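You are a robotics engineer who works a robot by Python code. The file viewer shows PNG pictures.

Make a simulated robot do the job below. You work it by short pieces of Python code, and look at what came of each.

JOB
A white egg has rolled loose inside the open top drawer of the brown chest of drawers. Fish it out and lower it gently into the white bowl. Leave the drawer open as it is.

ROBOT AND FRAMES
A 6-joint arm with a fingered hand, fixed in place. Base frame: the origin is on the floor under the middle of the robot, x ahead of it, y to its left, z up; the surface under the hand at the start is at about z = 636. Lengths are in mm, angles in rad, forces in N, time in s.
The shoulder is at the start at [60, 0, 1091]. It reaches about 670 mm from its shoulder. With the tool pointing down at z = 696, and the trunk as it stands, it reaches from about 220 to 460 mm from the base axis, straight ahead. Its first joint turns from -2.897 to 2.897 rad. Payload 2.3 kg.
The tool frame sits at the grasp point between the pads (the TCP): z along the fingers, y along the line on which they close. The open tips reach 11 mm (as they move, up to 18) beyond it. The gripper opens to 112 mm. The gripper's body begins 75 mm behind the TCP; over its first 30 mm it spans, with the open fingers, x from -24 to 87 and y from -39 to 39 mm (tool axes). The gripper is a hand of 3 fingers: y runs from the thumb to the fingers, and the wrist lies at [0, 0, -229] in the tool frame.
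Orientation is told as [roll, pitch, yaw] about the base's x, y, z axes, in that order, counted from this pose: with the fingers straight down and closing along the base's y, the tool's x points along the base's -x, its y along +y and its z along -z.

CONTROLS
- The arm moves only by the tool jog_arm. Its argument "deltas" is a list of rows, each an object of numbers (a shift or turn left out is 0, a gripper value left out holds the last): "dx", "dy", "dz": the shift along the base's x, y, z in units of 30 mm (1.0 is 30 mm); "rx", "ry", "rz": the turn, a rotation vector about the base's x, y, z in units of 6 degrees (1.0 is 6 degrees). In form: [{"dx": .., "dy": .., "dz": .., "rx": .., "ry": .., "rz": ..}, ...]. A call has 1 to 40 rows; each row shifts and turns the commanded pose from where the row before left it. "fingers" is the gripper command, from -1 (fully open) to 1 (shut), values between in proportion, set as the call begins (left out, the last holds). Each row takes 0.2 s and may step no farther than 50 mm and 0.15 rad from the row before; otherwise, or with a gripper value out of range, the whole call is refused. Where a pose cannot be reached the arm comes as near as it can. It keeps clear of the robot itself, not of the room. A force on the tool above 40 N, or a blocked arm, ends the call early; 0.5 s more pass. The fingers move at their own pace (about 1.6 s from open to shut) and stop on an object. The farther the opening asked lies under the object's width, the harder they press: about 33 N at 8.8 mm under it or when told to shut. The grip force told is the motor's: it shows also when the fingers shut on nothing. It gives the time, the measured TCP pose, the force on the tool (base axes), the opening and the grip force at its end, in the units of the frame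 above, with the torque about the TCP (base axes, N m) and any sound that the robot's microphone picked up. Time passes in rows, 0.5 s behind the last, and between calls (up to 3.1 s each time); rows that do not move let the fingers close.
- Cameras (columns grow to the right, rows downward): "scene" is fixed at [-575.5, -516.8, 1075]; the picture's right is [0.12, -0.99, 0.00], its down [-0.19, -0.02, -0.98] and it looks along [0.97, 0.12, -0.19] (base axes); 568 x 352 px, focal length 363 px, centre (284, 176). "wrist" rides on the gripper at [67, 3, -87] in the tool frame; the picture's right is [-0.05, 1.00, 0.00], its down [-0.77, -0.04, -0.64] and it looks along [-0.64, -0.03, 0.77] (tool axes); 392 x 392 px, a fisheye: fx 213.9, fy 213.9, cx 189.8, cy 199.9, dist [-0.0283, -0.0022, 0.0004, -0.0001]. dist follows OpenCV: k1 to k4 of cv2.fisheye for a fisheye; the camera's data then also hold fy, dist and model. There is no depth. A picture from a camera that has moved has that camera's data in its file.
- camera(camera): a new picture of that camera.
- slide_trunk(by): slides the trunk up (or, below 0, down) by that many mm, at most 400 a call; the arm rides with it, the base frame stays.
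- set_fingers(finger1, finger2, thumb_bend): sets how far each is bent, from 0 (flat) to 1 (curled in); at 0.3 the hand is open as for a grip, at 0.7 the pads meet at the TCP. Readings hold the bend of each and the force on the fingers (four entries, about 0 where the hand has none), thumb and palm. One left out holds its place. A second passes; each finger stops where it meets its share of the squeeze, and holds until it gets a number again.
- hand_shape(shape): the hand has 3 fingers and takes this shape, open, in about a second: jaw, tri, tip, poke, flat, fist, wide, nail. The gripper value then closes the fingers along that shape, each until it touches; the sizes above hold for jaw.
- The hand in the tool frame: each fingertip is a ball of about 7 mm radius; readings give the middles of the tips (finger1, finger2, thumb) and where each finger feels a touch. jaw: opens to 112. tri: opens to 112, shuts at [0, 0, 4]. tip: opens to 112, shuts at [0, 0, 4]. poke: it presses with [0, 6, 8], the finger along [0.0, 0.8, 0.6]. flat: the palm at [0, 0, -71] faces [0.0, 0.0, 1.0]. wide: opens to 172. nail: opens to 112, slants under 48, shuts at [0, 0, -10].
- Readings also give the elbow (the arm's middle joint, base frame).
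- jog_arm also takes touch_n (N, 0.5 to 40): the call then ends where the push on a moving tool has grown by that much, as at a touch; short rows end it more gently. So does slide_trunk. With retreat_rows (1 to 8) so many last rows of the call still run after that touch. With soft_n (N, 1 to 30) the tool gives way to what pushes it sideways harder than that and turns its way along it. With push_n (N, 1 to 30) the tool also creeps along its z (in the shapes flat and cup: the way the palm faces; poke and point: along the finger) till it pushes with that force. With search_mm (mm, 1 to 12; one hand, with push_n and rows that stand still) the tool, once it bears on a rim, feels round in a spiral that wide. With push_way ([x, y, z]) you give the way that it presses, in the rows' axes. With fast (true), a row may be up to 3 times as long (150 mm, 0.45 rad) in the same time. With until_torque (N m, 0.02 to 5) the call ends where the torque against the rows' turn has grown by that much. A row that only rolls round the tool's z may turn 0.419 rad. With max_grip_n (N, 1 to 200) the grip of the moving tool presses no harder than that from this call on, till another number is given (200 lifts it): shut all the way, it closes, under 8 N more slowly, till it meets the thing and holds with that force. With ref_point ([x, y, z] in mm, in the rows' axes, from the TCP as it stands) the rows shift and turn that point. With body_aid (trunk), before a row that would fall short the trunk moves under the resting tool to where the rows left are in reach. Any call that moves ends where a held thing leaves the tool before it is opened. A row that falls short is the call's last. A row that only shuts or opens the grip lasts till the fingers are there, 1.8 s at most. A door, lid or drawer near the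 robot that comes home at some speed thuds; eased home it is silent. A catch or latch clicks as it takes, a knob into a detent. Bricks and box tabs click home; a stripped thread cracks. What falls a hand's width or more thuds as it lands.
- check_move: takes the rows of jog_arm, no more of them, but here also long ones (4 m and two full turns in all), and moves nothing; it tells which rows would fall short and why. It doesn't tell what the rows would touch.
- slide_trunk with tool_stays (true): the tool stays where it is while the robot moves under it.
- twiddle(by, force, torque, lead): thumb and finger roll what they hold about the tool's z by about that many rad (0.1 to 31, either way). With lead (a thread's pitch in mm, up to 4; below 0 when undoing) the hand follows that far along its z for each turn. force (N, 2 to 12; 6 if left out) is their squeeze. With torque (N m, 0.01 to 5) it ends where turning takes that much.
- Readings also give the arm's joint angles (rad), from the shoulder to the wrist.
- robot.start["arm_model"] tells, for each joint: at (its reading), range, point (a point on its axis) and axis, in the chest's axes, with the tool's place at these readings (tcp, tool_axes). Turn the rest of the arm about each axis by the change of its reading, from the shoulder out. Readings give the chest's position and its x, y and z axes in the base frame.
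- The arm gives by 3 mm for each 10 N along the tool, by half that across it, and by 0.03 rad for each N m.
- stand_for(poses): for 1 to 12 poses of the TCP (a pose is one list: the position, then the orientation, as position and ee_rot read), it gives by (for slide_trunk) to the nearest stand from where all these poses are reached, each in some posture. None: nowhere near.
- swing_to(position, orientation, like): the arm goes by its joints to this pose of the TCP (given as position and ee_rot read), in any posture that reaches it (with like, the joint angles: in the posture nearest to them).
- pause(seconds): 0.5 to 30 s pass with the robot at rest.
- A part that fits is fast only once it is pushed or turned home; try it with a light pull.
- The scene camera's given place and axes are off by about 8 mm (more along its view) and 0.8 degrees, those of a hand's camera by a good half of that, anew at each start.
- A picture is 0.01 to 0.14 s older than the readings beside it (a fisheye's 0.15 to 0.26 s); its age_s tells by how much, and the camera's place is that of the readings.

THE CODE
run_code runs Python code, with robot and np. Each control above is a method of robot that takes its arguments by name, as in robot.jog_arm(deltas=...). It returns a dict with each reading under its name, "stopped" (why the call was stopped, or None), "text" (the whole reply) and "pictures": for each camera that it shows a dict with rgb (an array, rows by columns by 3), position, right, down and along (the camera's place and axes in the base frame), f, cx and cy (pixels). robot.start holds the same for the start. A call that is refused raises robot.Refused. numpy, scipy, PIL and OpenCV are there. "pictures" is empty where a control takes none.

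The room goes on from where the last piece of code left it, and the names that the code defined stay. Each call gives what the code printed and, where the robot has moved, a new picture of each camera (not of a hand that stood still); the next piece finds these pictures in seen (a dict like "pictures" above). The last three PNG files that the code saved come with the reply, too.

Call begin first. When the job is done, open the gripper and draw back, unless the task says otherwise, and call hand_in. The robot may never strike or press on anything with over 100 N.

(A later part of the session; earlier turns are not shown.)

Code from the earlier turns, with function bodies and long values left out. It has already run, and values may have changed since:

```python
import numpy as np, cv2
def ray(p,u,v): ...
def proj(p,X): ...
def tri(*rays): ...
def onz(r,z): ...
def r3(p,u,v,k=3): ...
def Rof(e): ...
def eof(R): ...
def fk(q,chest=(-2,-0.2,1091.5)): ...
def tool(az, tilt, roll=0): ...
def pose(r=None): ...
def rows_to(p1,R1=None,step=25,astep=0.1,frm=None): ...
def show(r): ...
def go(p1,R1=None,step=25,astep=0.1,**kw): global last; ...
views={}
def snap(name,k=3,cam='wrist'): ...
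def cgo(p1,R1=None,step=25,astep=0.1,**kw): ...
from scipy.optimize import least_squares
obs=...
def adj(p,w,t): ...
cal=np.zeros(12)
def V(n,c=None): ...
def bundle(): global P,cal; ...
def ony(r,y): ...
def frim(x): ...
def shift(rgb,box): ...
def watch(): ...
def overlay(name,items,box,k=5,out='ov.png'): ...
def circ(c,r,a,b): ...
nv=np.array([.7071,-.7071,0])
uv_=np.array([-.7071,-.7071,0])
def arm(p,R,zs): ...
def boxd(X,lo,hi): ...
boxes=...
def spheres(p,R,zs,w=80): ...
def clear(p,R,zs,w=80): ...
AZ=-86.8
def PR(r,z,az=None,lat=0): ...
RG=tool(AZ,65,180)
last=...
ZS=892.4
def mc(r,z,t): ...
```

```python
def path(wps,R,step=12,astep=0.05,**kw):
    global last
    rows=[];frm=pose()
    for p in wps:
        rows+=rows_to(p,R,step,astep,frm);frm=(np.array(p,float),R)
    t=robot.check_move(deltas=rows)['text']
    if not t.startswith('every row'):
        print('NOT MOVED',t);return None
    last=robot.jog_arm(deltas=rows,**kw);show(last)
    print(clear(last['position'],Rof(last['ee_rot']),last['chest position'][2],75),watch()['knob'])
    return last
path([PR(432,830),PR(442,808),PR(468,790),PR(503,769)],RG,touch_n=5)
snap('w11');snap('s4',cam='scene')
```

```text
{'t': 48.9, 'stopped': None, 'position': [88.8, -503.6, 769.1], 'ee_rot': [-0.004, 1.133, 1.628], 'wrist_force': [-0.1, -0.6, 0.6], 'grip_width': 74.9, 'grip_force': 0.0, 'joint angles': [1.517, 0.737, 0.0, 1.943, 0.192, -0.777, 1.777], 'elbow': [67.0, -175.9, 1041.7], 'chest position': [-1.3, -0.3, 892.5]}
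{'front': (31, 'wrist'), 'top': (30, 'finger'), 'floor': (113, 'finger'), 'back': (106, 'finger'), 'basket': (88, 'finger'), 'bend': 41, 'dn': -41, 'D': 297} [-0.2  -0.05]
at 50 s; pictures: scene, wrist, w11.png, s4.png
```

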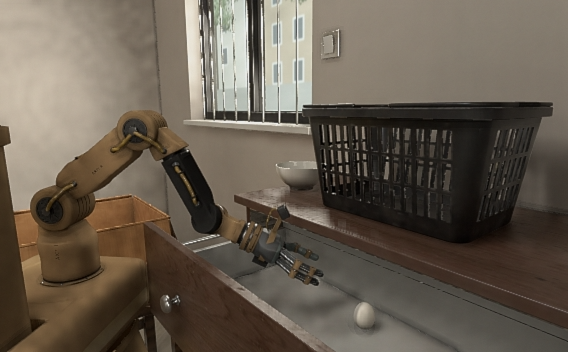

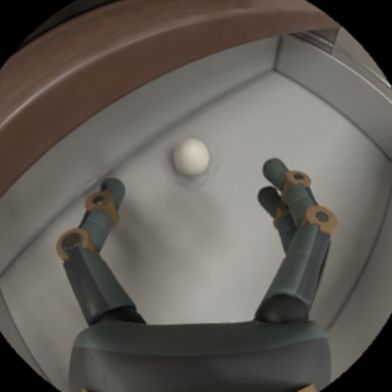

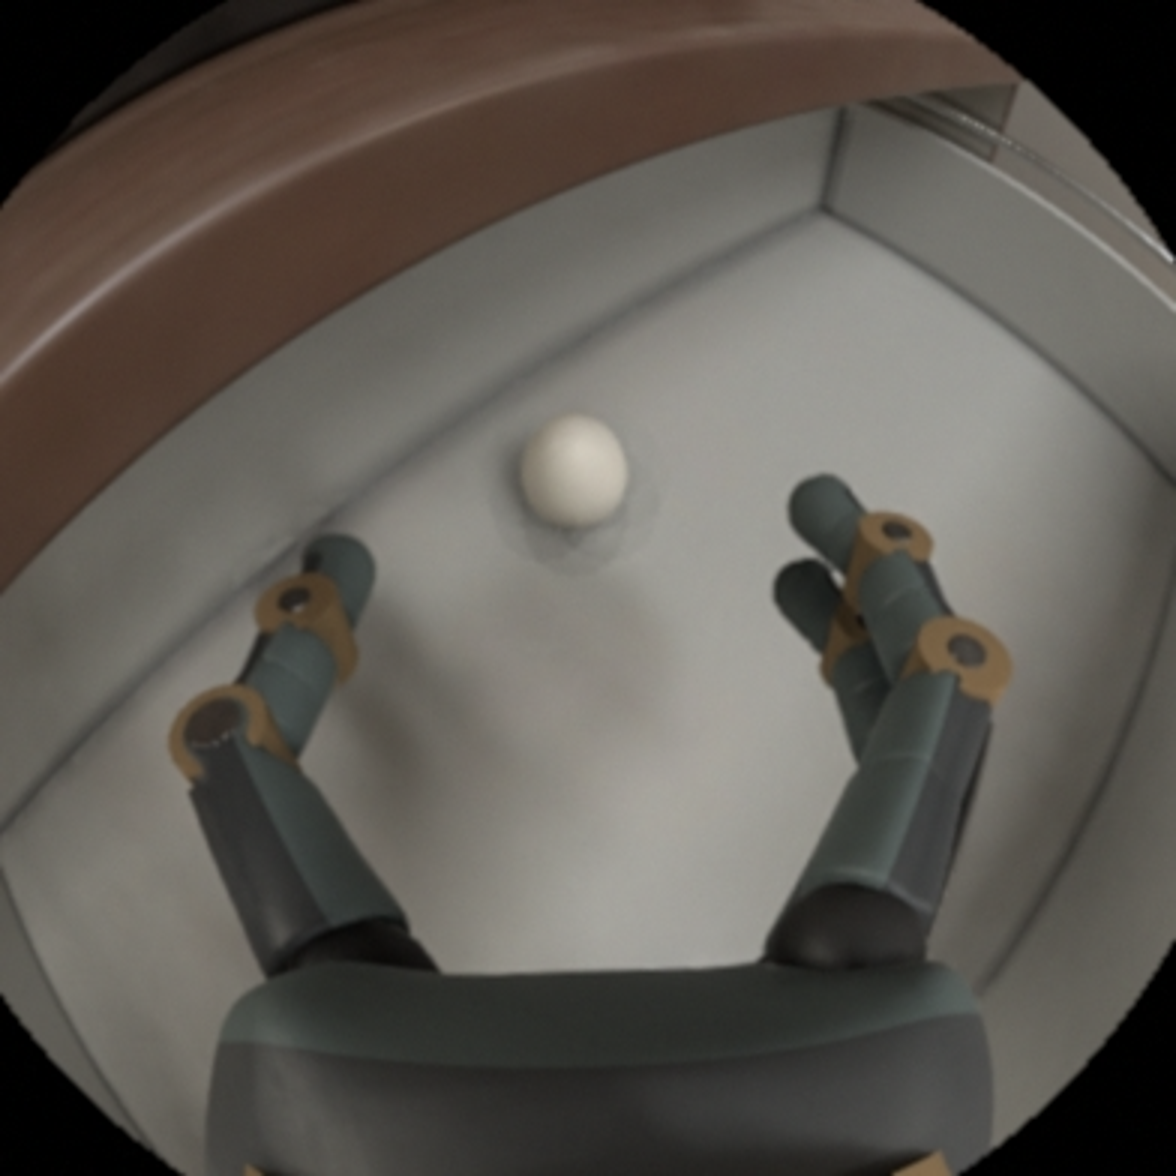

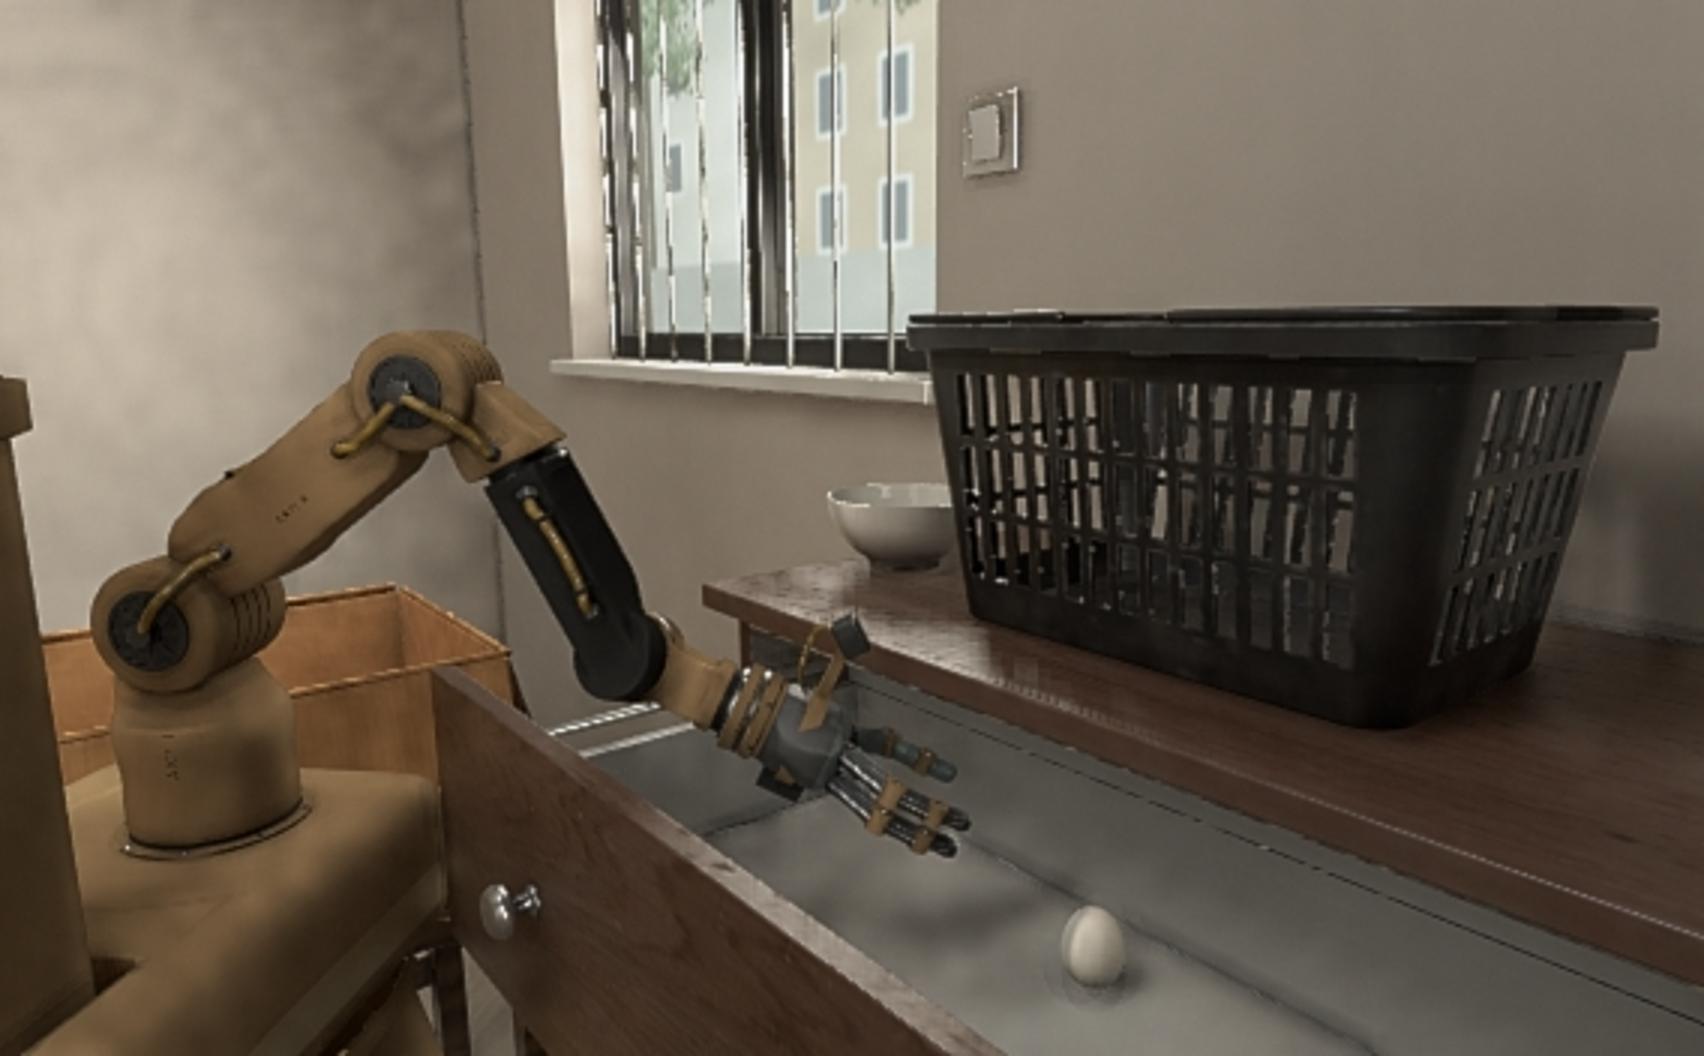

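```python
def onn(r,n):
    o,d=r;return o+d*(n-o@nv)/(d@nv)
for n in (436,440,444):
    print(n,'upper',[onn(r3(V('w11'),*a),n)[2].round(1) for a in [(60,325),(230,200),(440,105),(700,40)]],'lower',[onn(r3(V('w11'),*a),n)[2].round(1) for a in [(10,578),(250,365),(500,215),(800,115)]])
    print('   w10 upper',[onn(r3(V('w10'),*a),n)[2].round(1) for a in [(410,487),(620,335)]],'lower',[onn(r3(V('w10'),*a),n)[2].round(1) for a in [(400,543),(640,365)]])
path([PR(515,748),PR(521,725),PR(527,697),PR(536,680)],RG,touch_n=4)
snap('w12');snap('s5',cam='scene')
```

```text
436 upper [np.float64(849.3), np.float64(849.5), np.float64(849.0), np.float64(849.2)] lower [np.float64(831.3), np.float64(831.1), np.float64(831.5), np.float64(830.5)]
   w10 upper [np.float64(849.6), np.float64(852.9)] lower [np.float64(831.2), np.float64(833.1)]
440 upper [np.float64(847.7), np.float64(848.0), np.float64(847.5), np.float64(847.6)] lower [np.float64(828.5), np.float64(828.3), np.float64(828.8), np.float64(827.6)]
   w10 upper [np.float64(844.4), np.float64(847.9)] lower [np.float64(825.3), np.float64(827.3)]
444 upper [np.float64(846.2), np.float64(846.5), np.float64(845.9), np.float64(846.1)] lower [np.float64(825.8), np.float64(825.6), np.float64(826.0), np.float64(824.8)]
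   w10 upper [np.float64(839.3), np.float64(842.8)] lower [np.float64(819.4), np.float64(821.5)]
{'t': 54.7, 'stopped': None, 'position': [88.6, -533.2, 681.0], 'ee_rot': [0.003, 1.14, 1.628], 'wrist_force': [1.5, -0.4, 0.8], 'grip_width': 74.9, 'grip_force': 0.0, 'joint angles': [1.511, 1.136, 0.0, 1.625, 0.239, -0.883, 1.798], 'elbow': [72.9, -219.8, 964.3], 'chest position': [-1.3, -0.5, 892.5]}
{'front': (25, 'fore'), 'top': (28, 'cam'), 'floor': (25, 'finger'), 'back': (85, 'finger'), 'basket': (99, 'cam'), 'bend': 47, 'dn': -47, 'D': 345} [-0.22 -0.03]
at 56 s; pictures: scene, wrist, w12.png, s5.png
```

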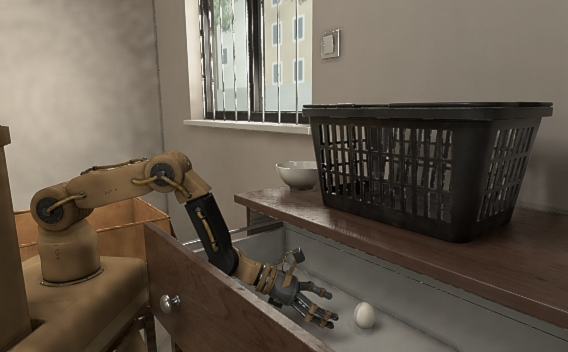

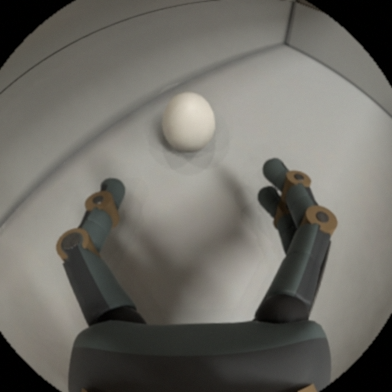

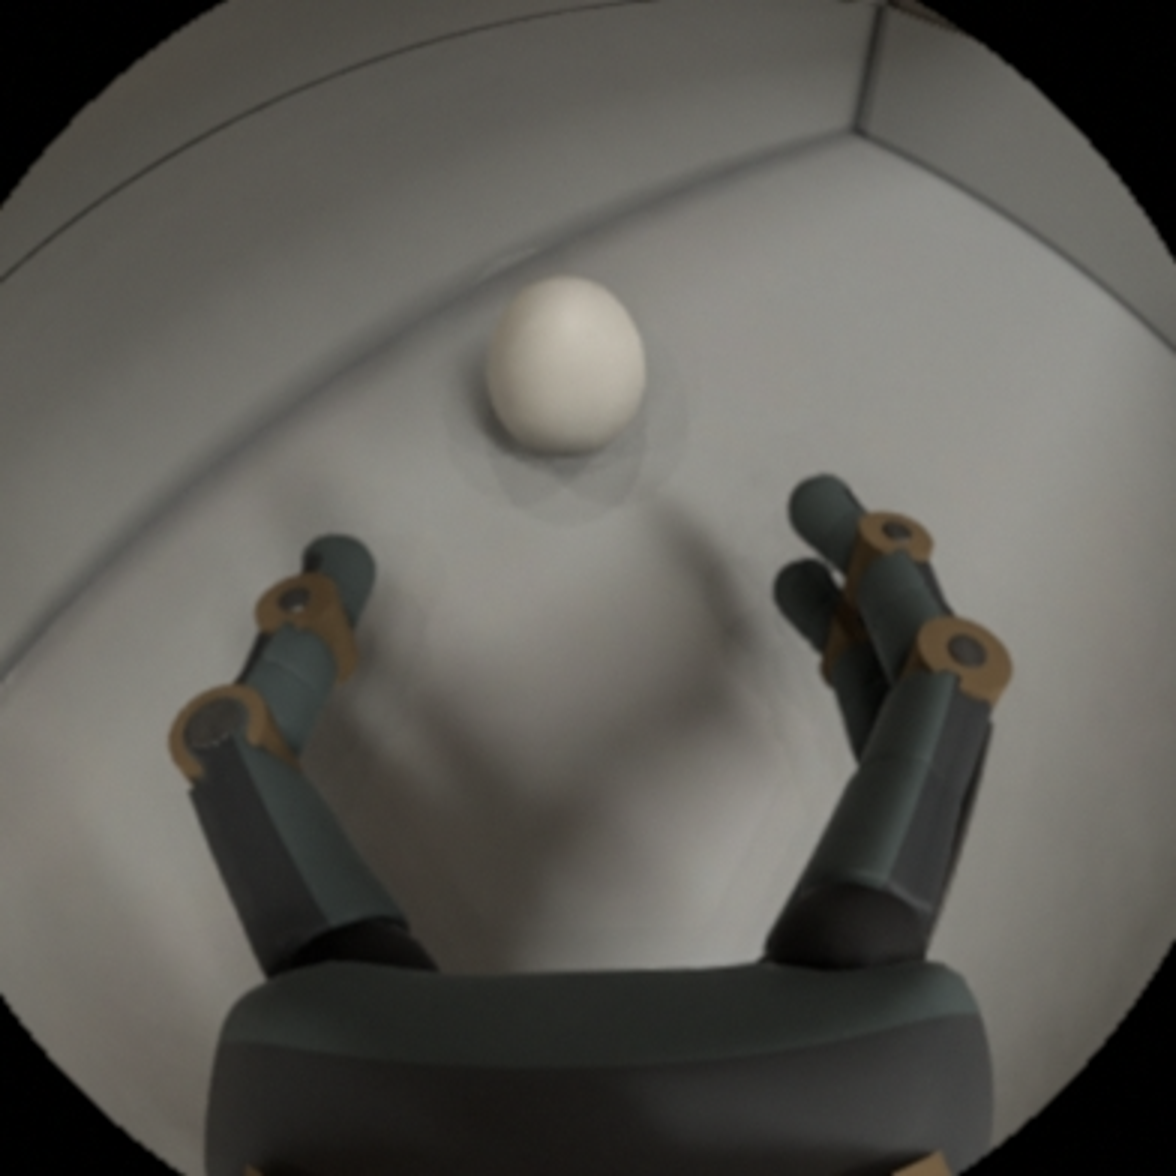

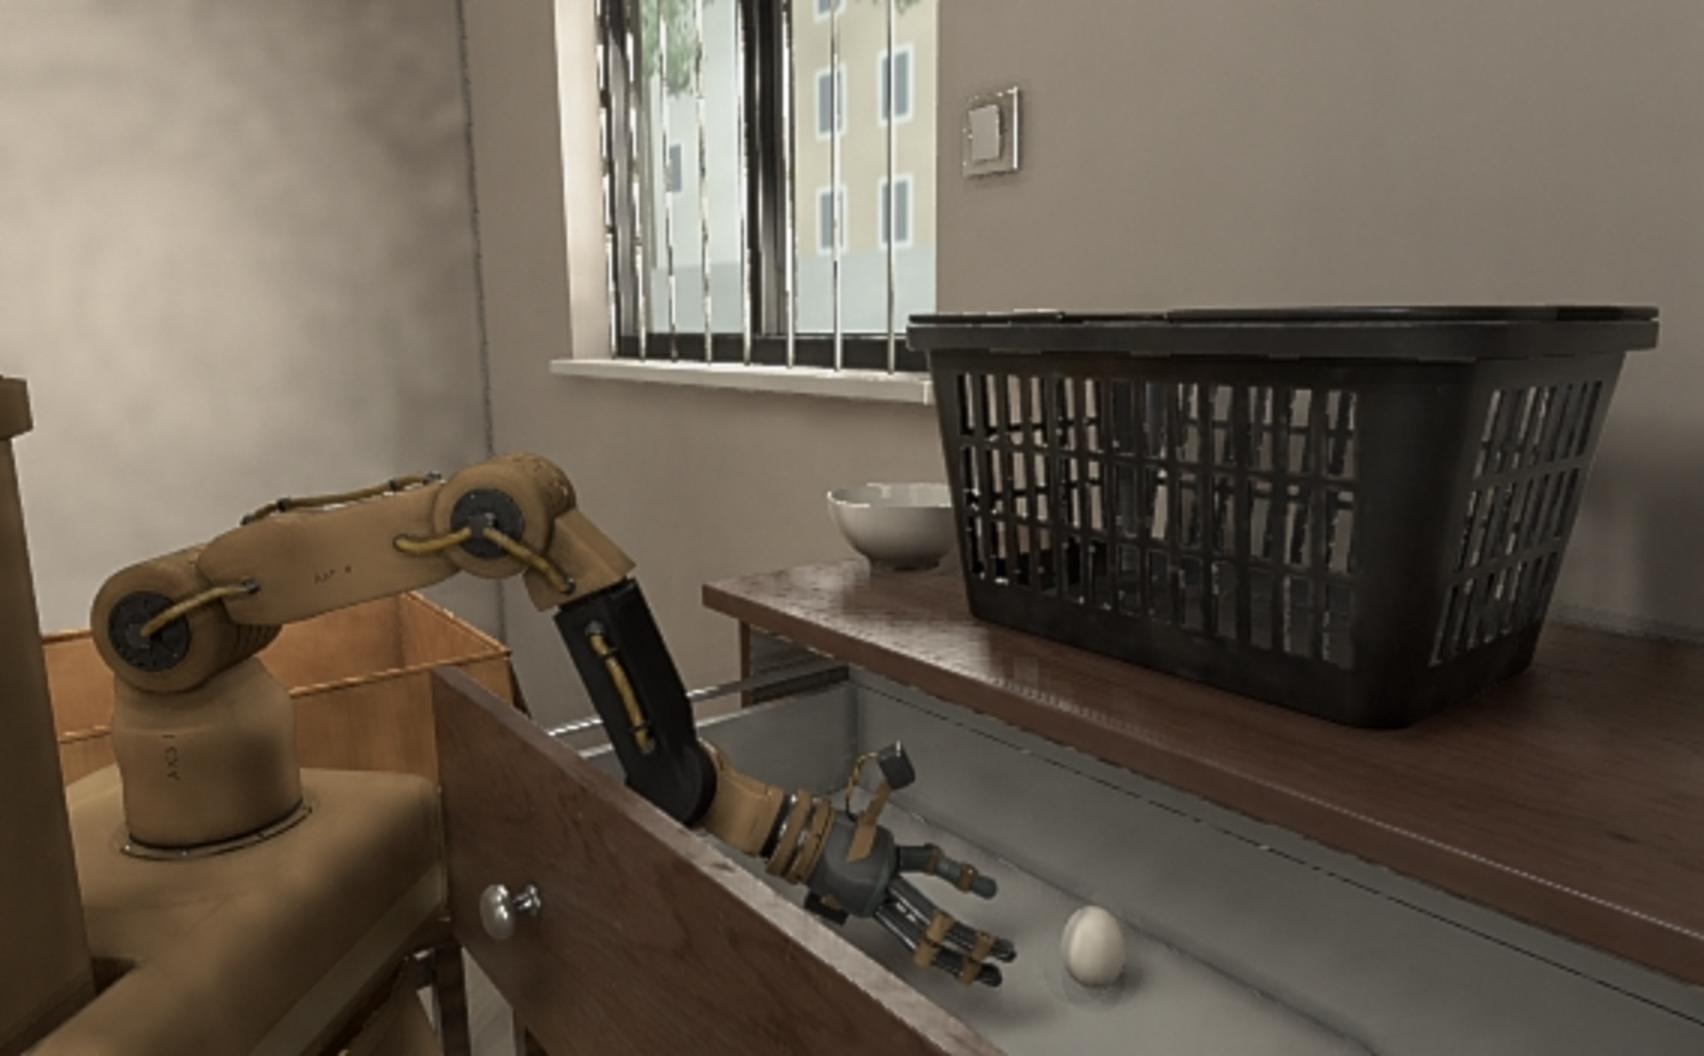

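```python
obs['egg'].update({'w11':(574,470),'w12':(566,366)})
obs['floorB2']={'w11':(824,208),'w12':(857,131)}
ft=np.array(last['fingertips']);p,R=pose();T=[p+R@f for f in ft];print(ft)
anch=[('w12',T[0],(823,508)),('w12',T[1],(805,590)),('w12',T[2],(340,570)),('s5',T[0],(1003,949)),('s5',T[1],(988,975)),('s5',T[2],(985,886))]
for v,X,uv in anch:print(v,((proj(V(v),X)+.5)*3-.5).round(),uv)
def bundle2():
    global cal,P
    names=list(obs)
    X0=[tri(*[r3(views[v],*uv) for v,uv in obs[n].items()])[0] for n in names]
    def f(x):
        c=x[:12];res=list(c/np.array([.005]*3+[3]*3+[.009]*3+[6]*3))
        VV={v:V(v,c) for v in views}
        for i,n in enumerate(names):
            for v,uv in obs[n].items():
                res+=list((proj(VV[v],x[12+3*i:15+3*i])-((np.array(uv)+.5)/3-.5))/0.7)
        for v,X,uv in anch: res+=list((proj(VV[v],X)-((np.array(uv)+.5)/3-.5))/(1.0 if v[0]=='w' else .6))
        return np.array(res)
    r=least_squares(f,np.r_[np.zeros(12),np.ravel(X0)],loss='soft_l1',x_scale='jac')
    cal=r.x[:12];P={n:r.x[12+3*i:15+3*i] for i,n in enumerate(names)}
    print('cal',cal.round(4))
    for n in names: print(n,P[n].round(1),[round(float(np.linalg.norm(proj(V(v),P[n])-((np.array(uv)+.5)/3-.5))),1) for v,uv in obs[n].items()])
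bundle2()
for v,X,uv in anch:print(v,((proj(V(v),X)+.5)*3-.5).round(),uv)
E=P['egg'];d=np.linalg.norm(E-V('w12')['position'])
ang=lambda a,b:np.arccos(r3(V('w12'),*a)[1]@r3(V('w12'),*b)[1])
print('width',2*d*np.sin(ang((487,368),(646,368))/2),'tall',2*d*np.sin(ang((566,276),(566,455))/2),'elev',np.degrees(np.arcsin((V('w12')['position']-E)[2]/d)))
print('egg in tool',R.T@(E-p))
```

```text
[[  9.8  44.8   3.9]
 [ -9.8  45.6   4.9]
 [  0.6 -47.    3.1]]
w12 [819. 516.] (823, 508)
w12 [803. 596.] (805, 590)
w12 [332. 576.] (340, 570)
s5 [1008.  956.] (1003, 949)
s5 [996. 983.] (988, 975)
s5 [991. 892.] (985, 886)
cal [-3.80000e-03  5.70000e-03 -2.00000e-03 -4.01000e-01  7.80000e-01
 -5.02620e+00  6.60000e-03  9.40000e-03  1.11000e-02  5.65170e+00
 -1.83100e+00 -1.50991e+01]
egg [  94.8 -605.7  663. ] [0.4, 0.6, 0.3, 0.5, 0.5, 0.4, 0.1, 1.1, 0.2]
topc [ 344.4 -277.3  845.7] [0.9, 0.6, 0.7, 0.2, 0.3, 0.9, 0.5, 0.3, 0.9, 0.2]
topc2 [-213.7 -839.4  845.2] [0.2, 1.0, 1.3, 0.8, 1.1]
topback [ 694.  -606.4  827.6] [0.2, 0.3, 0.1]
frontc [ 162.1 -113.7  824.7] [0.6, 1.0, 0.3, 0.8, 0.7, 1.2]
frontc_in [ 171.8 -121.7  820.5] [0.8, 0.6, 0.8, 0.5, 0.8, 0.6]
knob [  13.5 -226.   713.8] [0.2, 0.6, 1.0, 0.8, 0.3]
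knob2 [-273.1 -511.3  707.7] [0.6, 0.2, 0.4]
floorc [ 405.  -409.6  633.2] [0.1, 0.2]
boxc [514.3  -5.3 715. ] [0.7, 0.5, 0.3, 0.6, 0.9]
frontc2 [-378.8 -652.8  825.1] [0.3, 0.6, 1.1]
frontc2_in [-370.9 -665.2  821.5] [0.1, 0.1]
floorF2 [-322.6 -644.2  643.4] [0.6, 1.6, 1.8, 1.0, 0.5]
floorB2 [ -87.2 -900.4  636.1] [0.1, 0.1]
w12 [822. 510.] (823, 508)
w12 [806. 589.] (805, 590)
w12 [338. 570.] (340, 570)
s5 [1002.  949.] (1003, 949)
s5 [990. 975.] (988, 975)
s5 [986. 886.] (985, 886)
width 42.36152552680371 tall 49.12158355055577 elev 43.22410378119133
egg in tool [14.00266624 -2.27127402 73.61238472]
at 56 s; pictures: none, as the robot has not moved
```

```python
boxes['top']=([438,-48,826],[920,760,848]);boxes['floor']=([212,0,600],[580,700,636])
AZ=float(np.degrees(np.arctan2(E[1]+.3,E[0]-59.8)));rE=float(np.hypot(E[1]+.3,E[0]-59.8));print(AZ,rE)
for t in (60,62,65):print(t,clear(E,tool(AZ,t,180),ZS,75))
RG=tool(AZ,63,180)
path([PR(548,673),PR(575,667)],RG,touch_n=4)
snap('w13');snap('s6',cam='scene')
```

```text
-86.69071488221445 606.415009799585
60 {'front': (29, 'elbow'), 'top': (27, 'cam'), 'floor': (9, 'finger'), 'back': (30, 'finger'), 'basket': (60, 'cam'), 'bend': 15, 'dn': -15, 'D': 423}
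62 {'front': (28, 'elbow'), 'top': (29, 'cam'), 'floor': (9, 'finger'), 'back': (30, 'finger'), 'basket': (63, 'cam'), 'bend': 19, 'dn': -19, 'D': 422}
65 {'front': (24, 'elbow'), 'top': (31, 'cam'), 'floor': (9, 'finger'), 'back': (30, 'finger'), 'basket': (68, 'cam'), 'bend': 24, 'dn': -24, 'D': 420}
{'t': 58.0, 'stopped': None, 'position': [92.4, -575.5, 665.8], 'ee_rot': [0.002, 1.1, 1.631], 'wrist_force': [0.0, -0.2, 0.3], 'grip_width': 74.9, 'grip_force': 0.1, 'joint angles': [1.51, 1.288, 0.0, 1.253, 0.161, -0.579, 1.709], 'elbow': [74.9, -228.8, 927.4], 'chest position': [-1.1, 0.2, 892.4]}
{'front': (42, 'fore'), 'top': (27, 'cam'), 'floor': (12, 'finger'), 'back': (53, 'finger'), 'basket': (77, 'cam'), 'bend': 32, 'dn': -32, 'D': 391} [-0.21 -0.06]
at 59 s; pictures: scene, wrist, w13.png, s6.png
```

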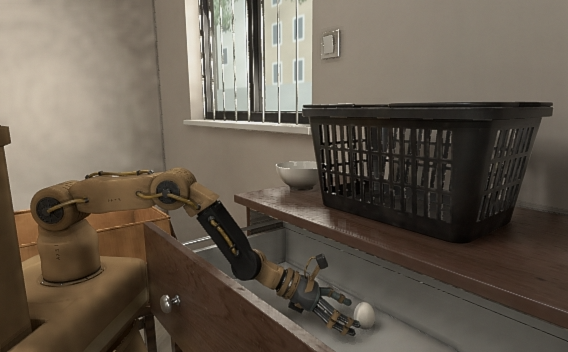

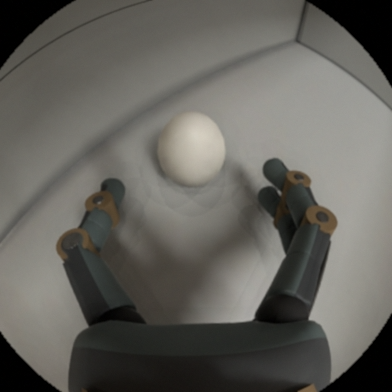

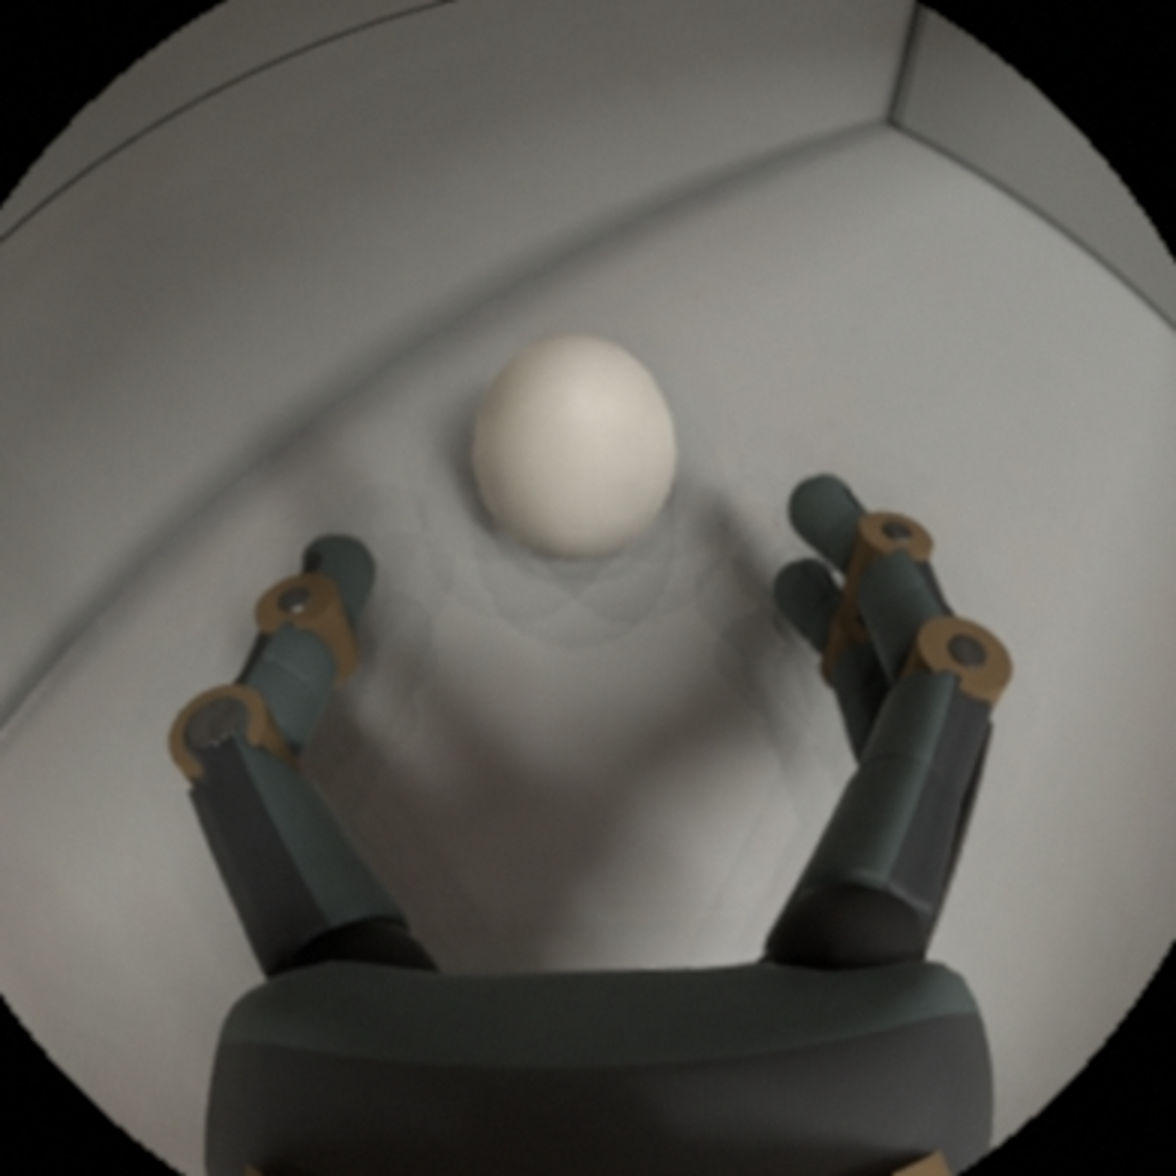

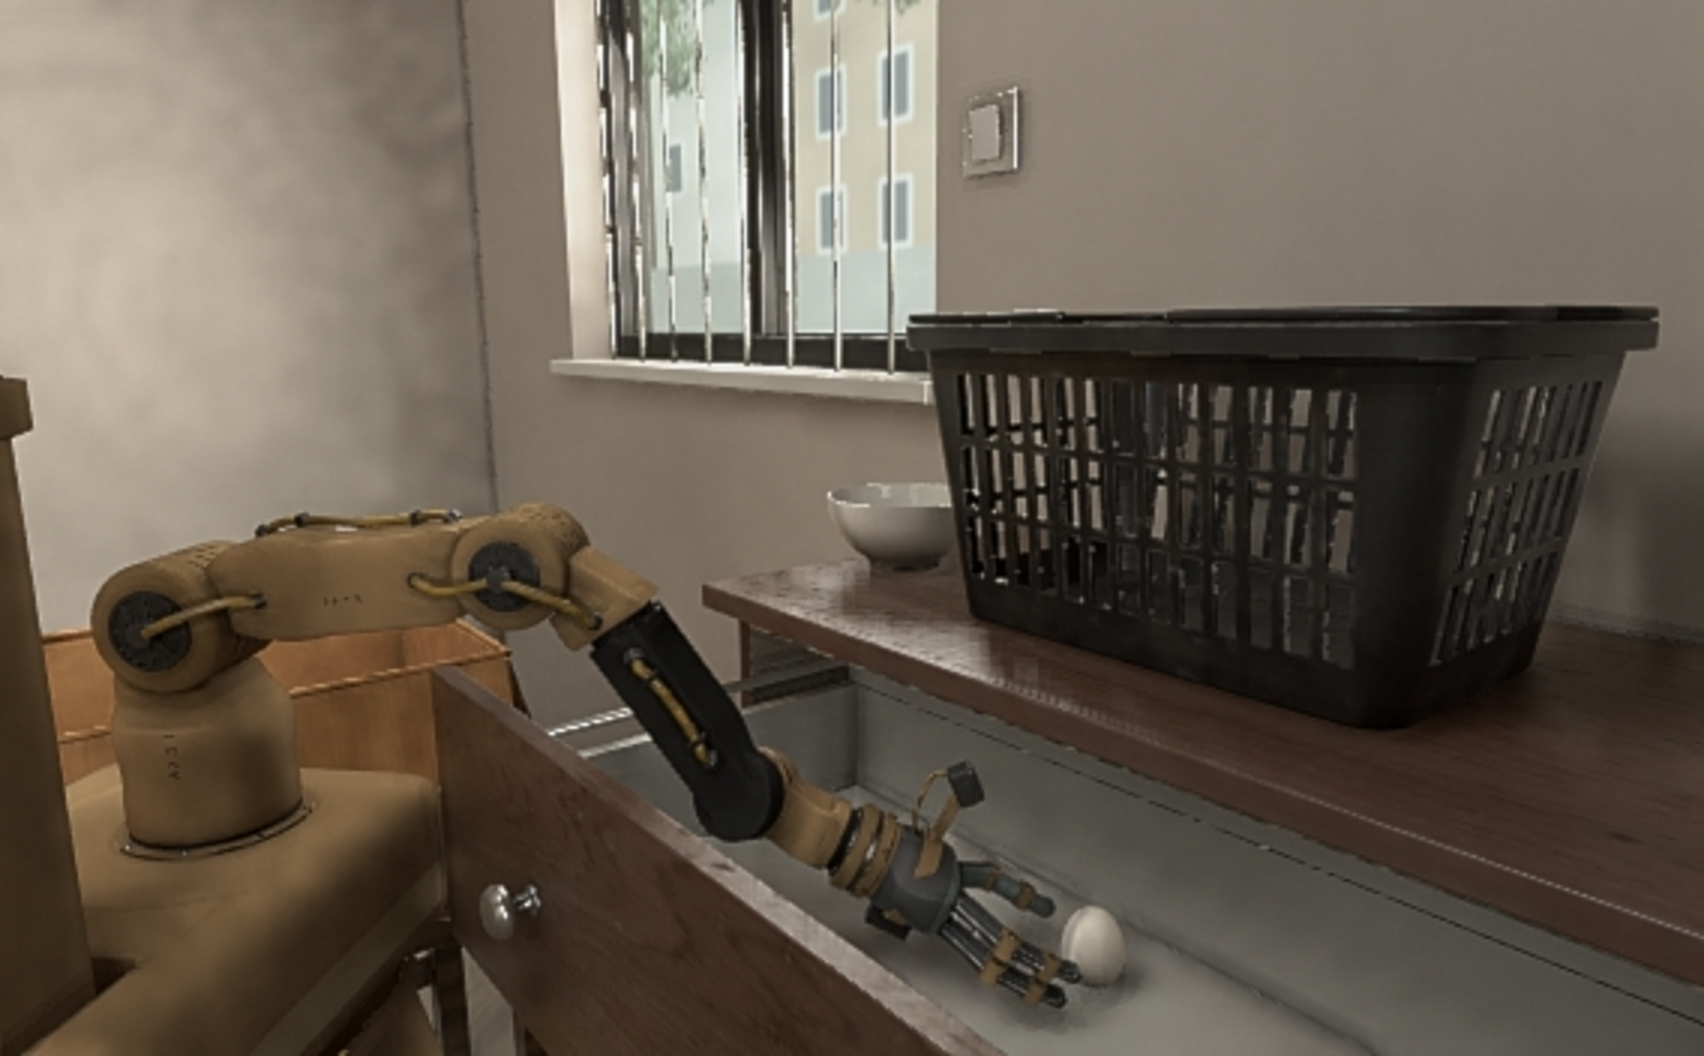

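```python
obs['egg']['w13']=(574,446)
ft=np.array(last['fingertips']);p,R=pose();T=[p+R@f for f in ft]
anch+=[('s6',T[0],(1070,972)),('s6',T[1],(1056,997)),('s6',T[2],(1043,906))]
import io,contextlib
with contextlib.redirect_stdout(io.StringIO()): bundle2()
E=P['egg'];print(E,[(v,((proj(V(v),E)+.5)*3-.5).round(),uv) for v,uv in obs['egg'].items()])
d=np.linalg.norm(E-V('w13')['position'])
print('width',2*d*np.sin(np.arccos(r3(V('w13'),472,450)[1]@r3(V('w13'),677,450)[1])/2))
tgt=E-RG@np.array([0,-0.8,1.0])
path([tgt],RG,step=6,touch_n=4)
p,R=pose();print('egg in tool',R.T@(E-p))
snap('w14');snap('s7',cam='scene')
```

```text
[  94.63580956 -606.20285128  663.24323843] [('s0', array([1094.,  946.]), (1094, 945)), ('w0', array([263., 340.]), (262, 339)), ('w1', array([477., 575.]), (478, 574)), ('w2', array([385., 458.]), (385, 456)), ('w3', array([379., 462.]), (380, 460)), ('w10', array([579., 502.]), (578, 504)), ('w8', array([434., 228.]), (434, 229)), ('w11', array([575., 472.]), (574, 470)), ('w12', array([567., 363.]), (566, 366)), ('w13', array([573., 449.]), (574, 446))]
width 42.382699420324684
{'t': 60.6, 'stopped': None, 'position': [94.6, -604.8, 663.5], 'ee_rot': [0.003, 1.1, 1.625], 'wrist_force': [-0.4, 0.4, -0.5], 'grip_width': 74.9, 'grip_force': 0.0, 'joint angles': [1.51, 1.424, 0.0, 0.935, 0.113, -0.368, 1.644], 'elbow': [76.6, -229.9, 897.5], 'chest position': [-1.1, 0.1, 892.4]}
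{'front': (29, 'elbow'), 'top': (29, 'cam'), 'floor': (9, 'finger'), 'back': (31, 'finger'), 'basket': (65, 'cam'), 'bend': 21, 'dn': -21, 'D': 420} [-0.2  -0.06]
egg in tool [0.40744555 0.03614555 1.36670486]
at 62 s; pictures: scene, wrist, w14.png, s7.png
```

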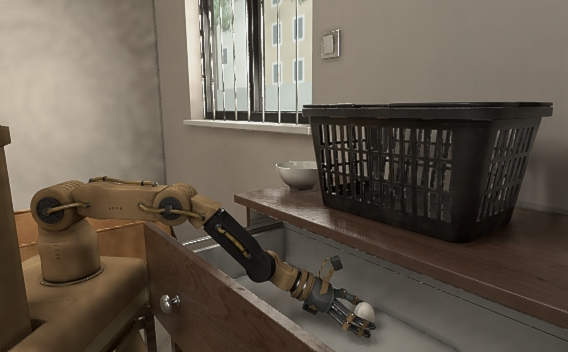

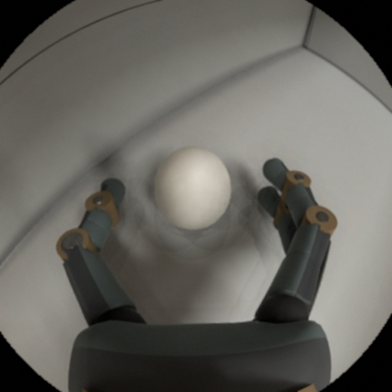

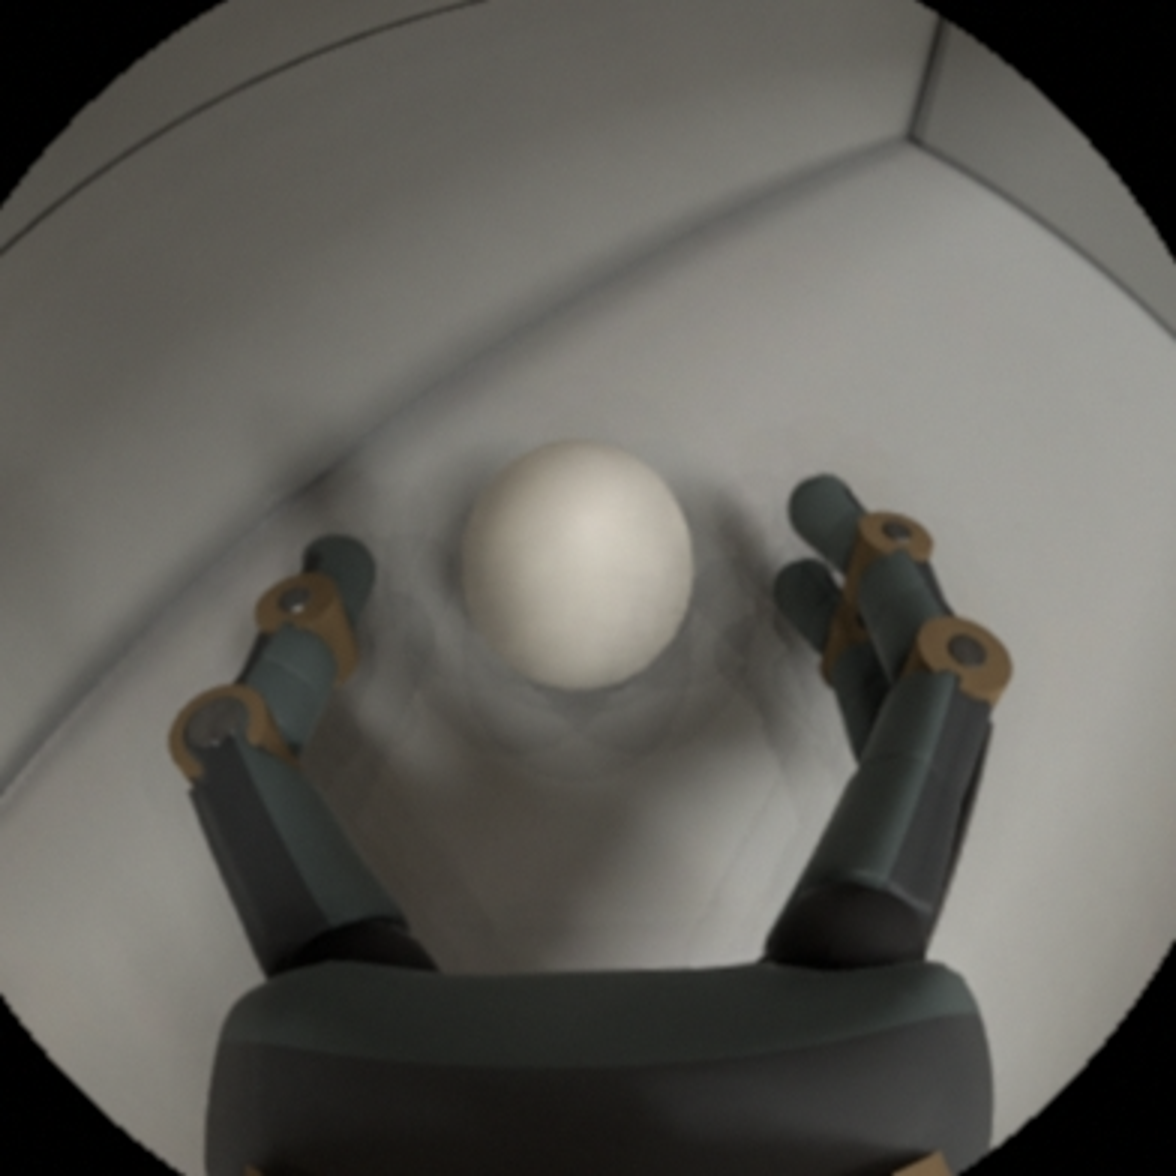

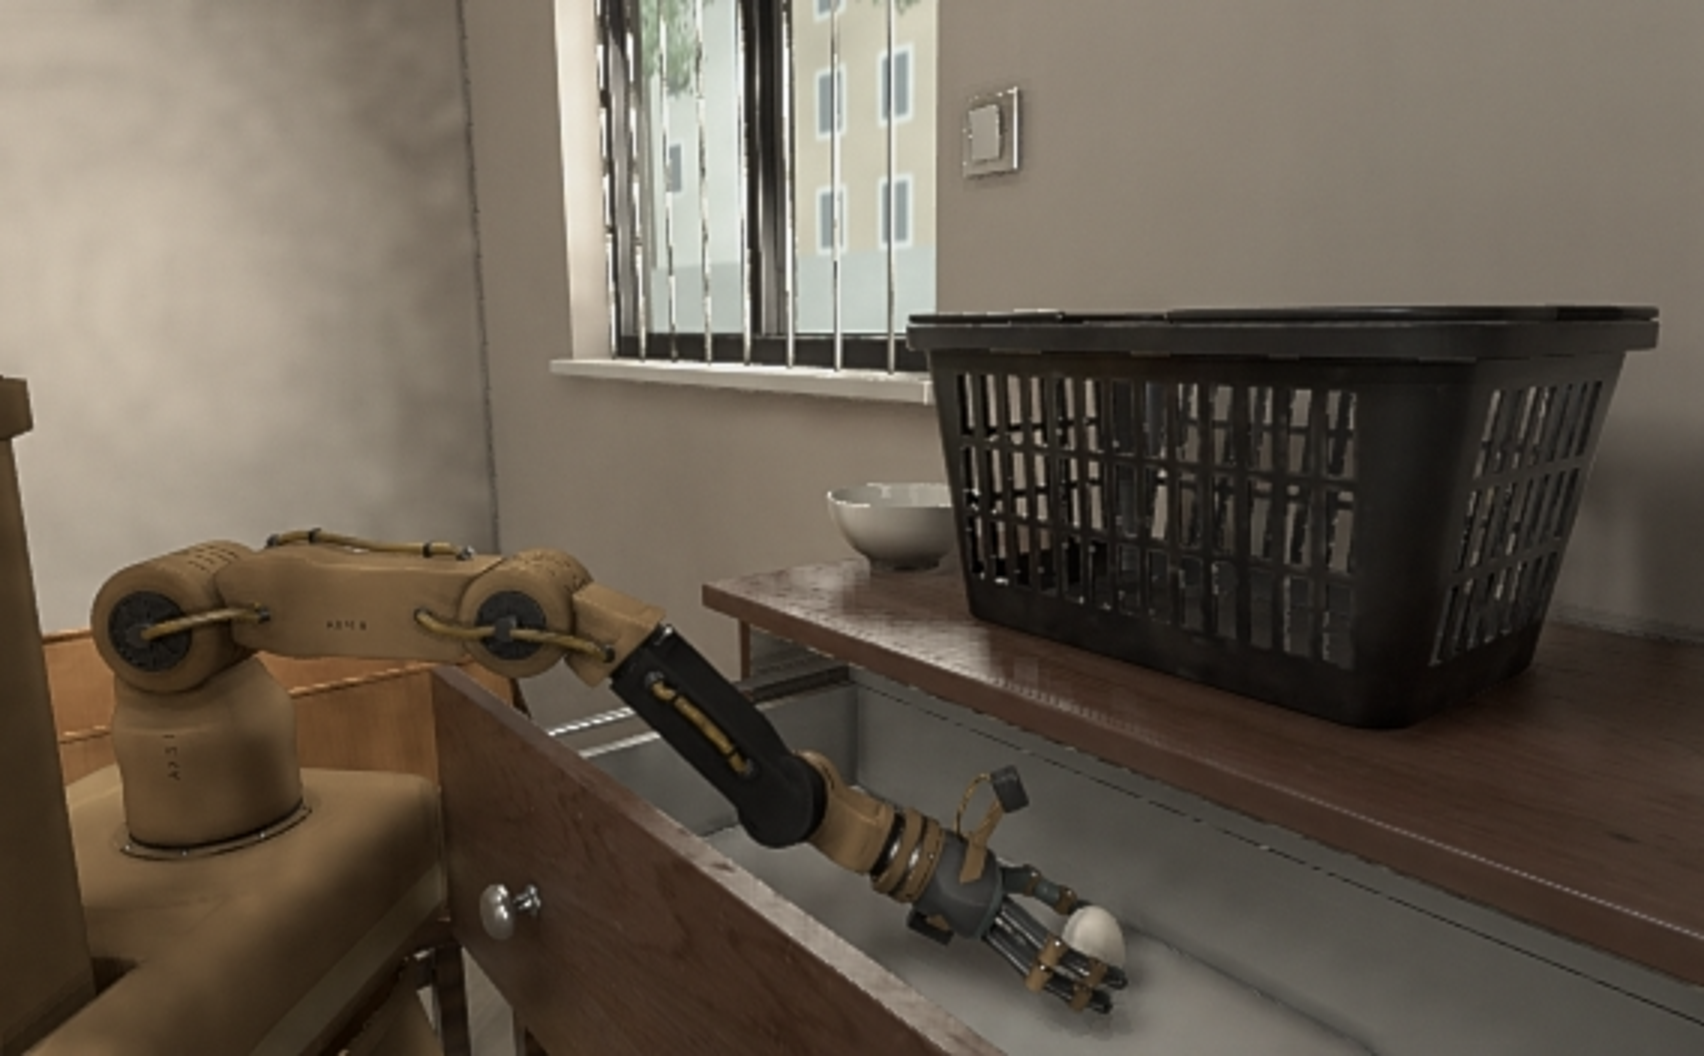

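```python
last=robot.jog_arm(deltas=[{}]*4,fingers=0.0,max_grip_n=6);show(last);print(last['fingertips'])
snap('w15')
last=robot.jog_arm(deltas=[{}]*12,fingers=1.0,max_grip_n=6);print(last['text'])
snap('w16')
```

```text
{'t': 63.4, 'stopped': None, 'position': [94.7, -604.7, 663.6], 'ee_rot': [0.001, 1.101, 1.626], 'wrist_force': [0.4, -0.3, 0.9], 'grip_width': 55.8, 'grip_force': 0.1, 'joint angles': [1.51, 1.424, 0.0, 0.937, 0.115, -0.37, 1.646], 'elbow': [76.6, -229.9, 897.5], 'chest position': [-1.1, 0.1, 892.4]}
[[10.0, 34.4, 3.6], [-10.6, 33.4, 3.6], [0.5, -36.0, 3.1]]
t: 67.0
position: [94.7, -604.8, 663.6]
ee_rot: [0.001, 1.101, 1.626]
wrist_force: [-0.4, 0.5, 0.3]
mean force: [0.02, 0.01, -0.08]
moment: [-0.01, 0.0, 0.0]
grip_width: 36.9
grip_force: 6.1
shape: jaw
bend: [0.57, 0.57, 0.57]
finger forces: [2.3, 2.8, 0.0, 0.0, 5.0, 0.0]
fingertips: [[9.9, 24.5, 3.4], [-10.7, 25.0, 3.8], [0.4, -26.5, 3.3]]
touch: [[7.8, 20.1, 3.1], [-9.2, 20.5, 4.3], [-0.9, -19.9, 3.5]]
joint angles: [1.51, 1.424, 0.0, 0.937, 0.115, -0.37, 1.646]
elbow: [76.6, -229.9, 897.5]
joints allow a turn about the tool's z of: [1.396, -4.538]
trunk travel left (down, up): [-246.0, 344.0]
chest position: [-1.1, 0.1, 892.4]
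chest axes: [[1.0, 0.0, 0.0011], [0.0, 1.0, 0.0004], [-0.0011, -0.0004, 1.0]]
at 68 s; pictures: scene, wrist, w15.png, w16.png
```

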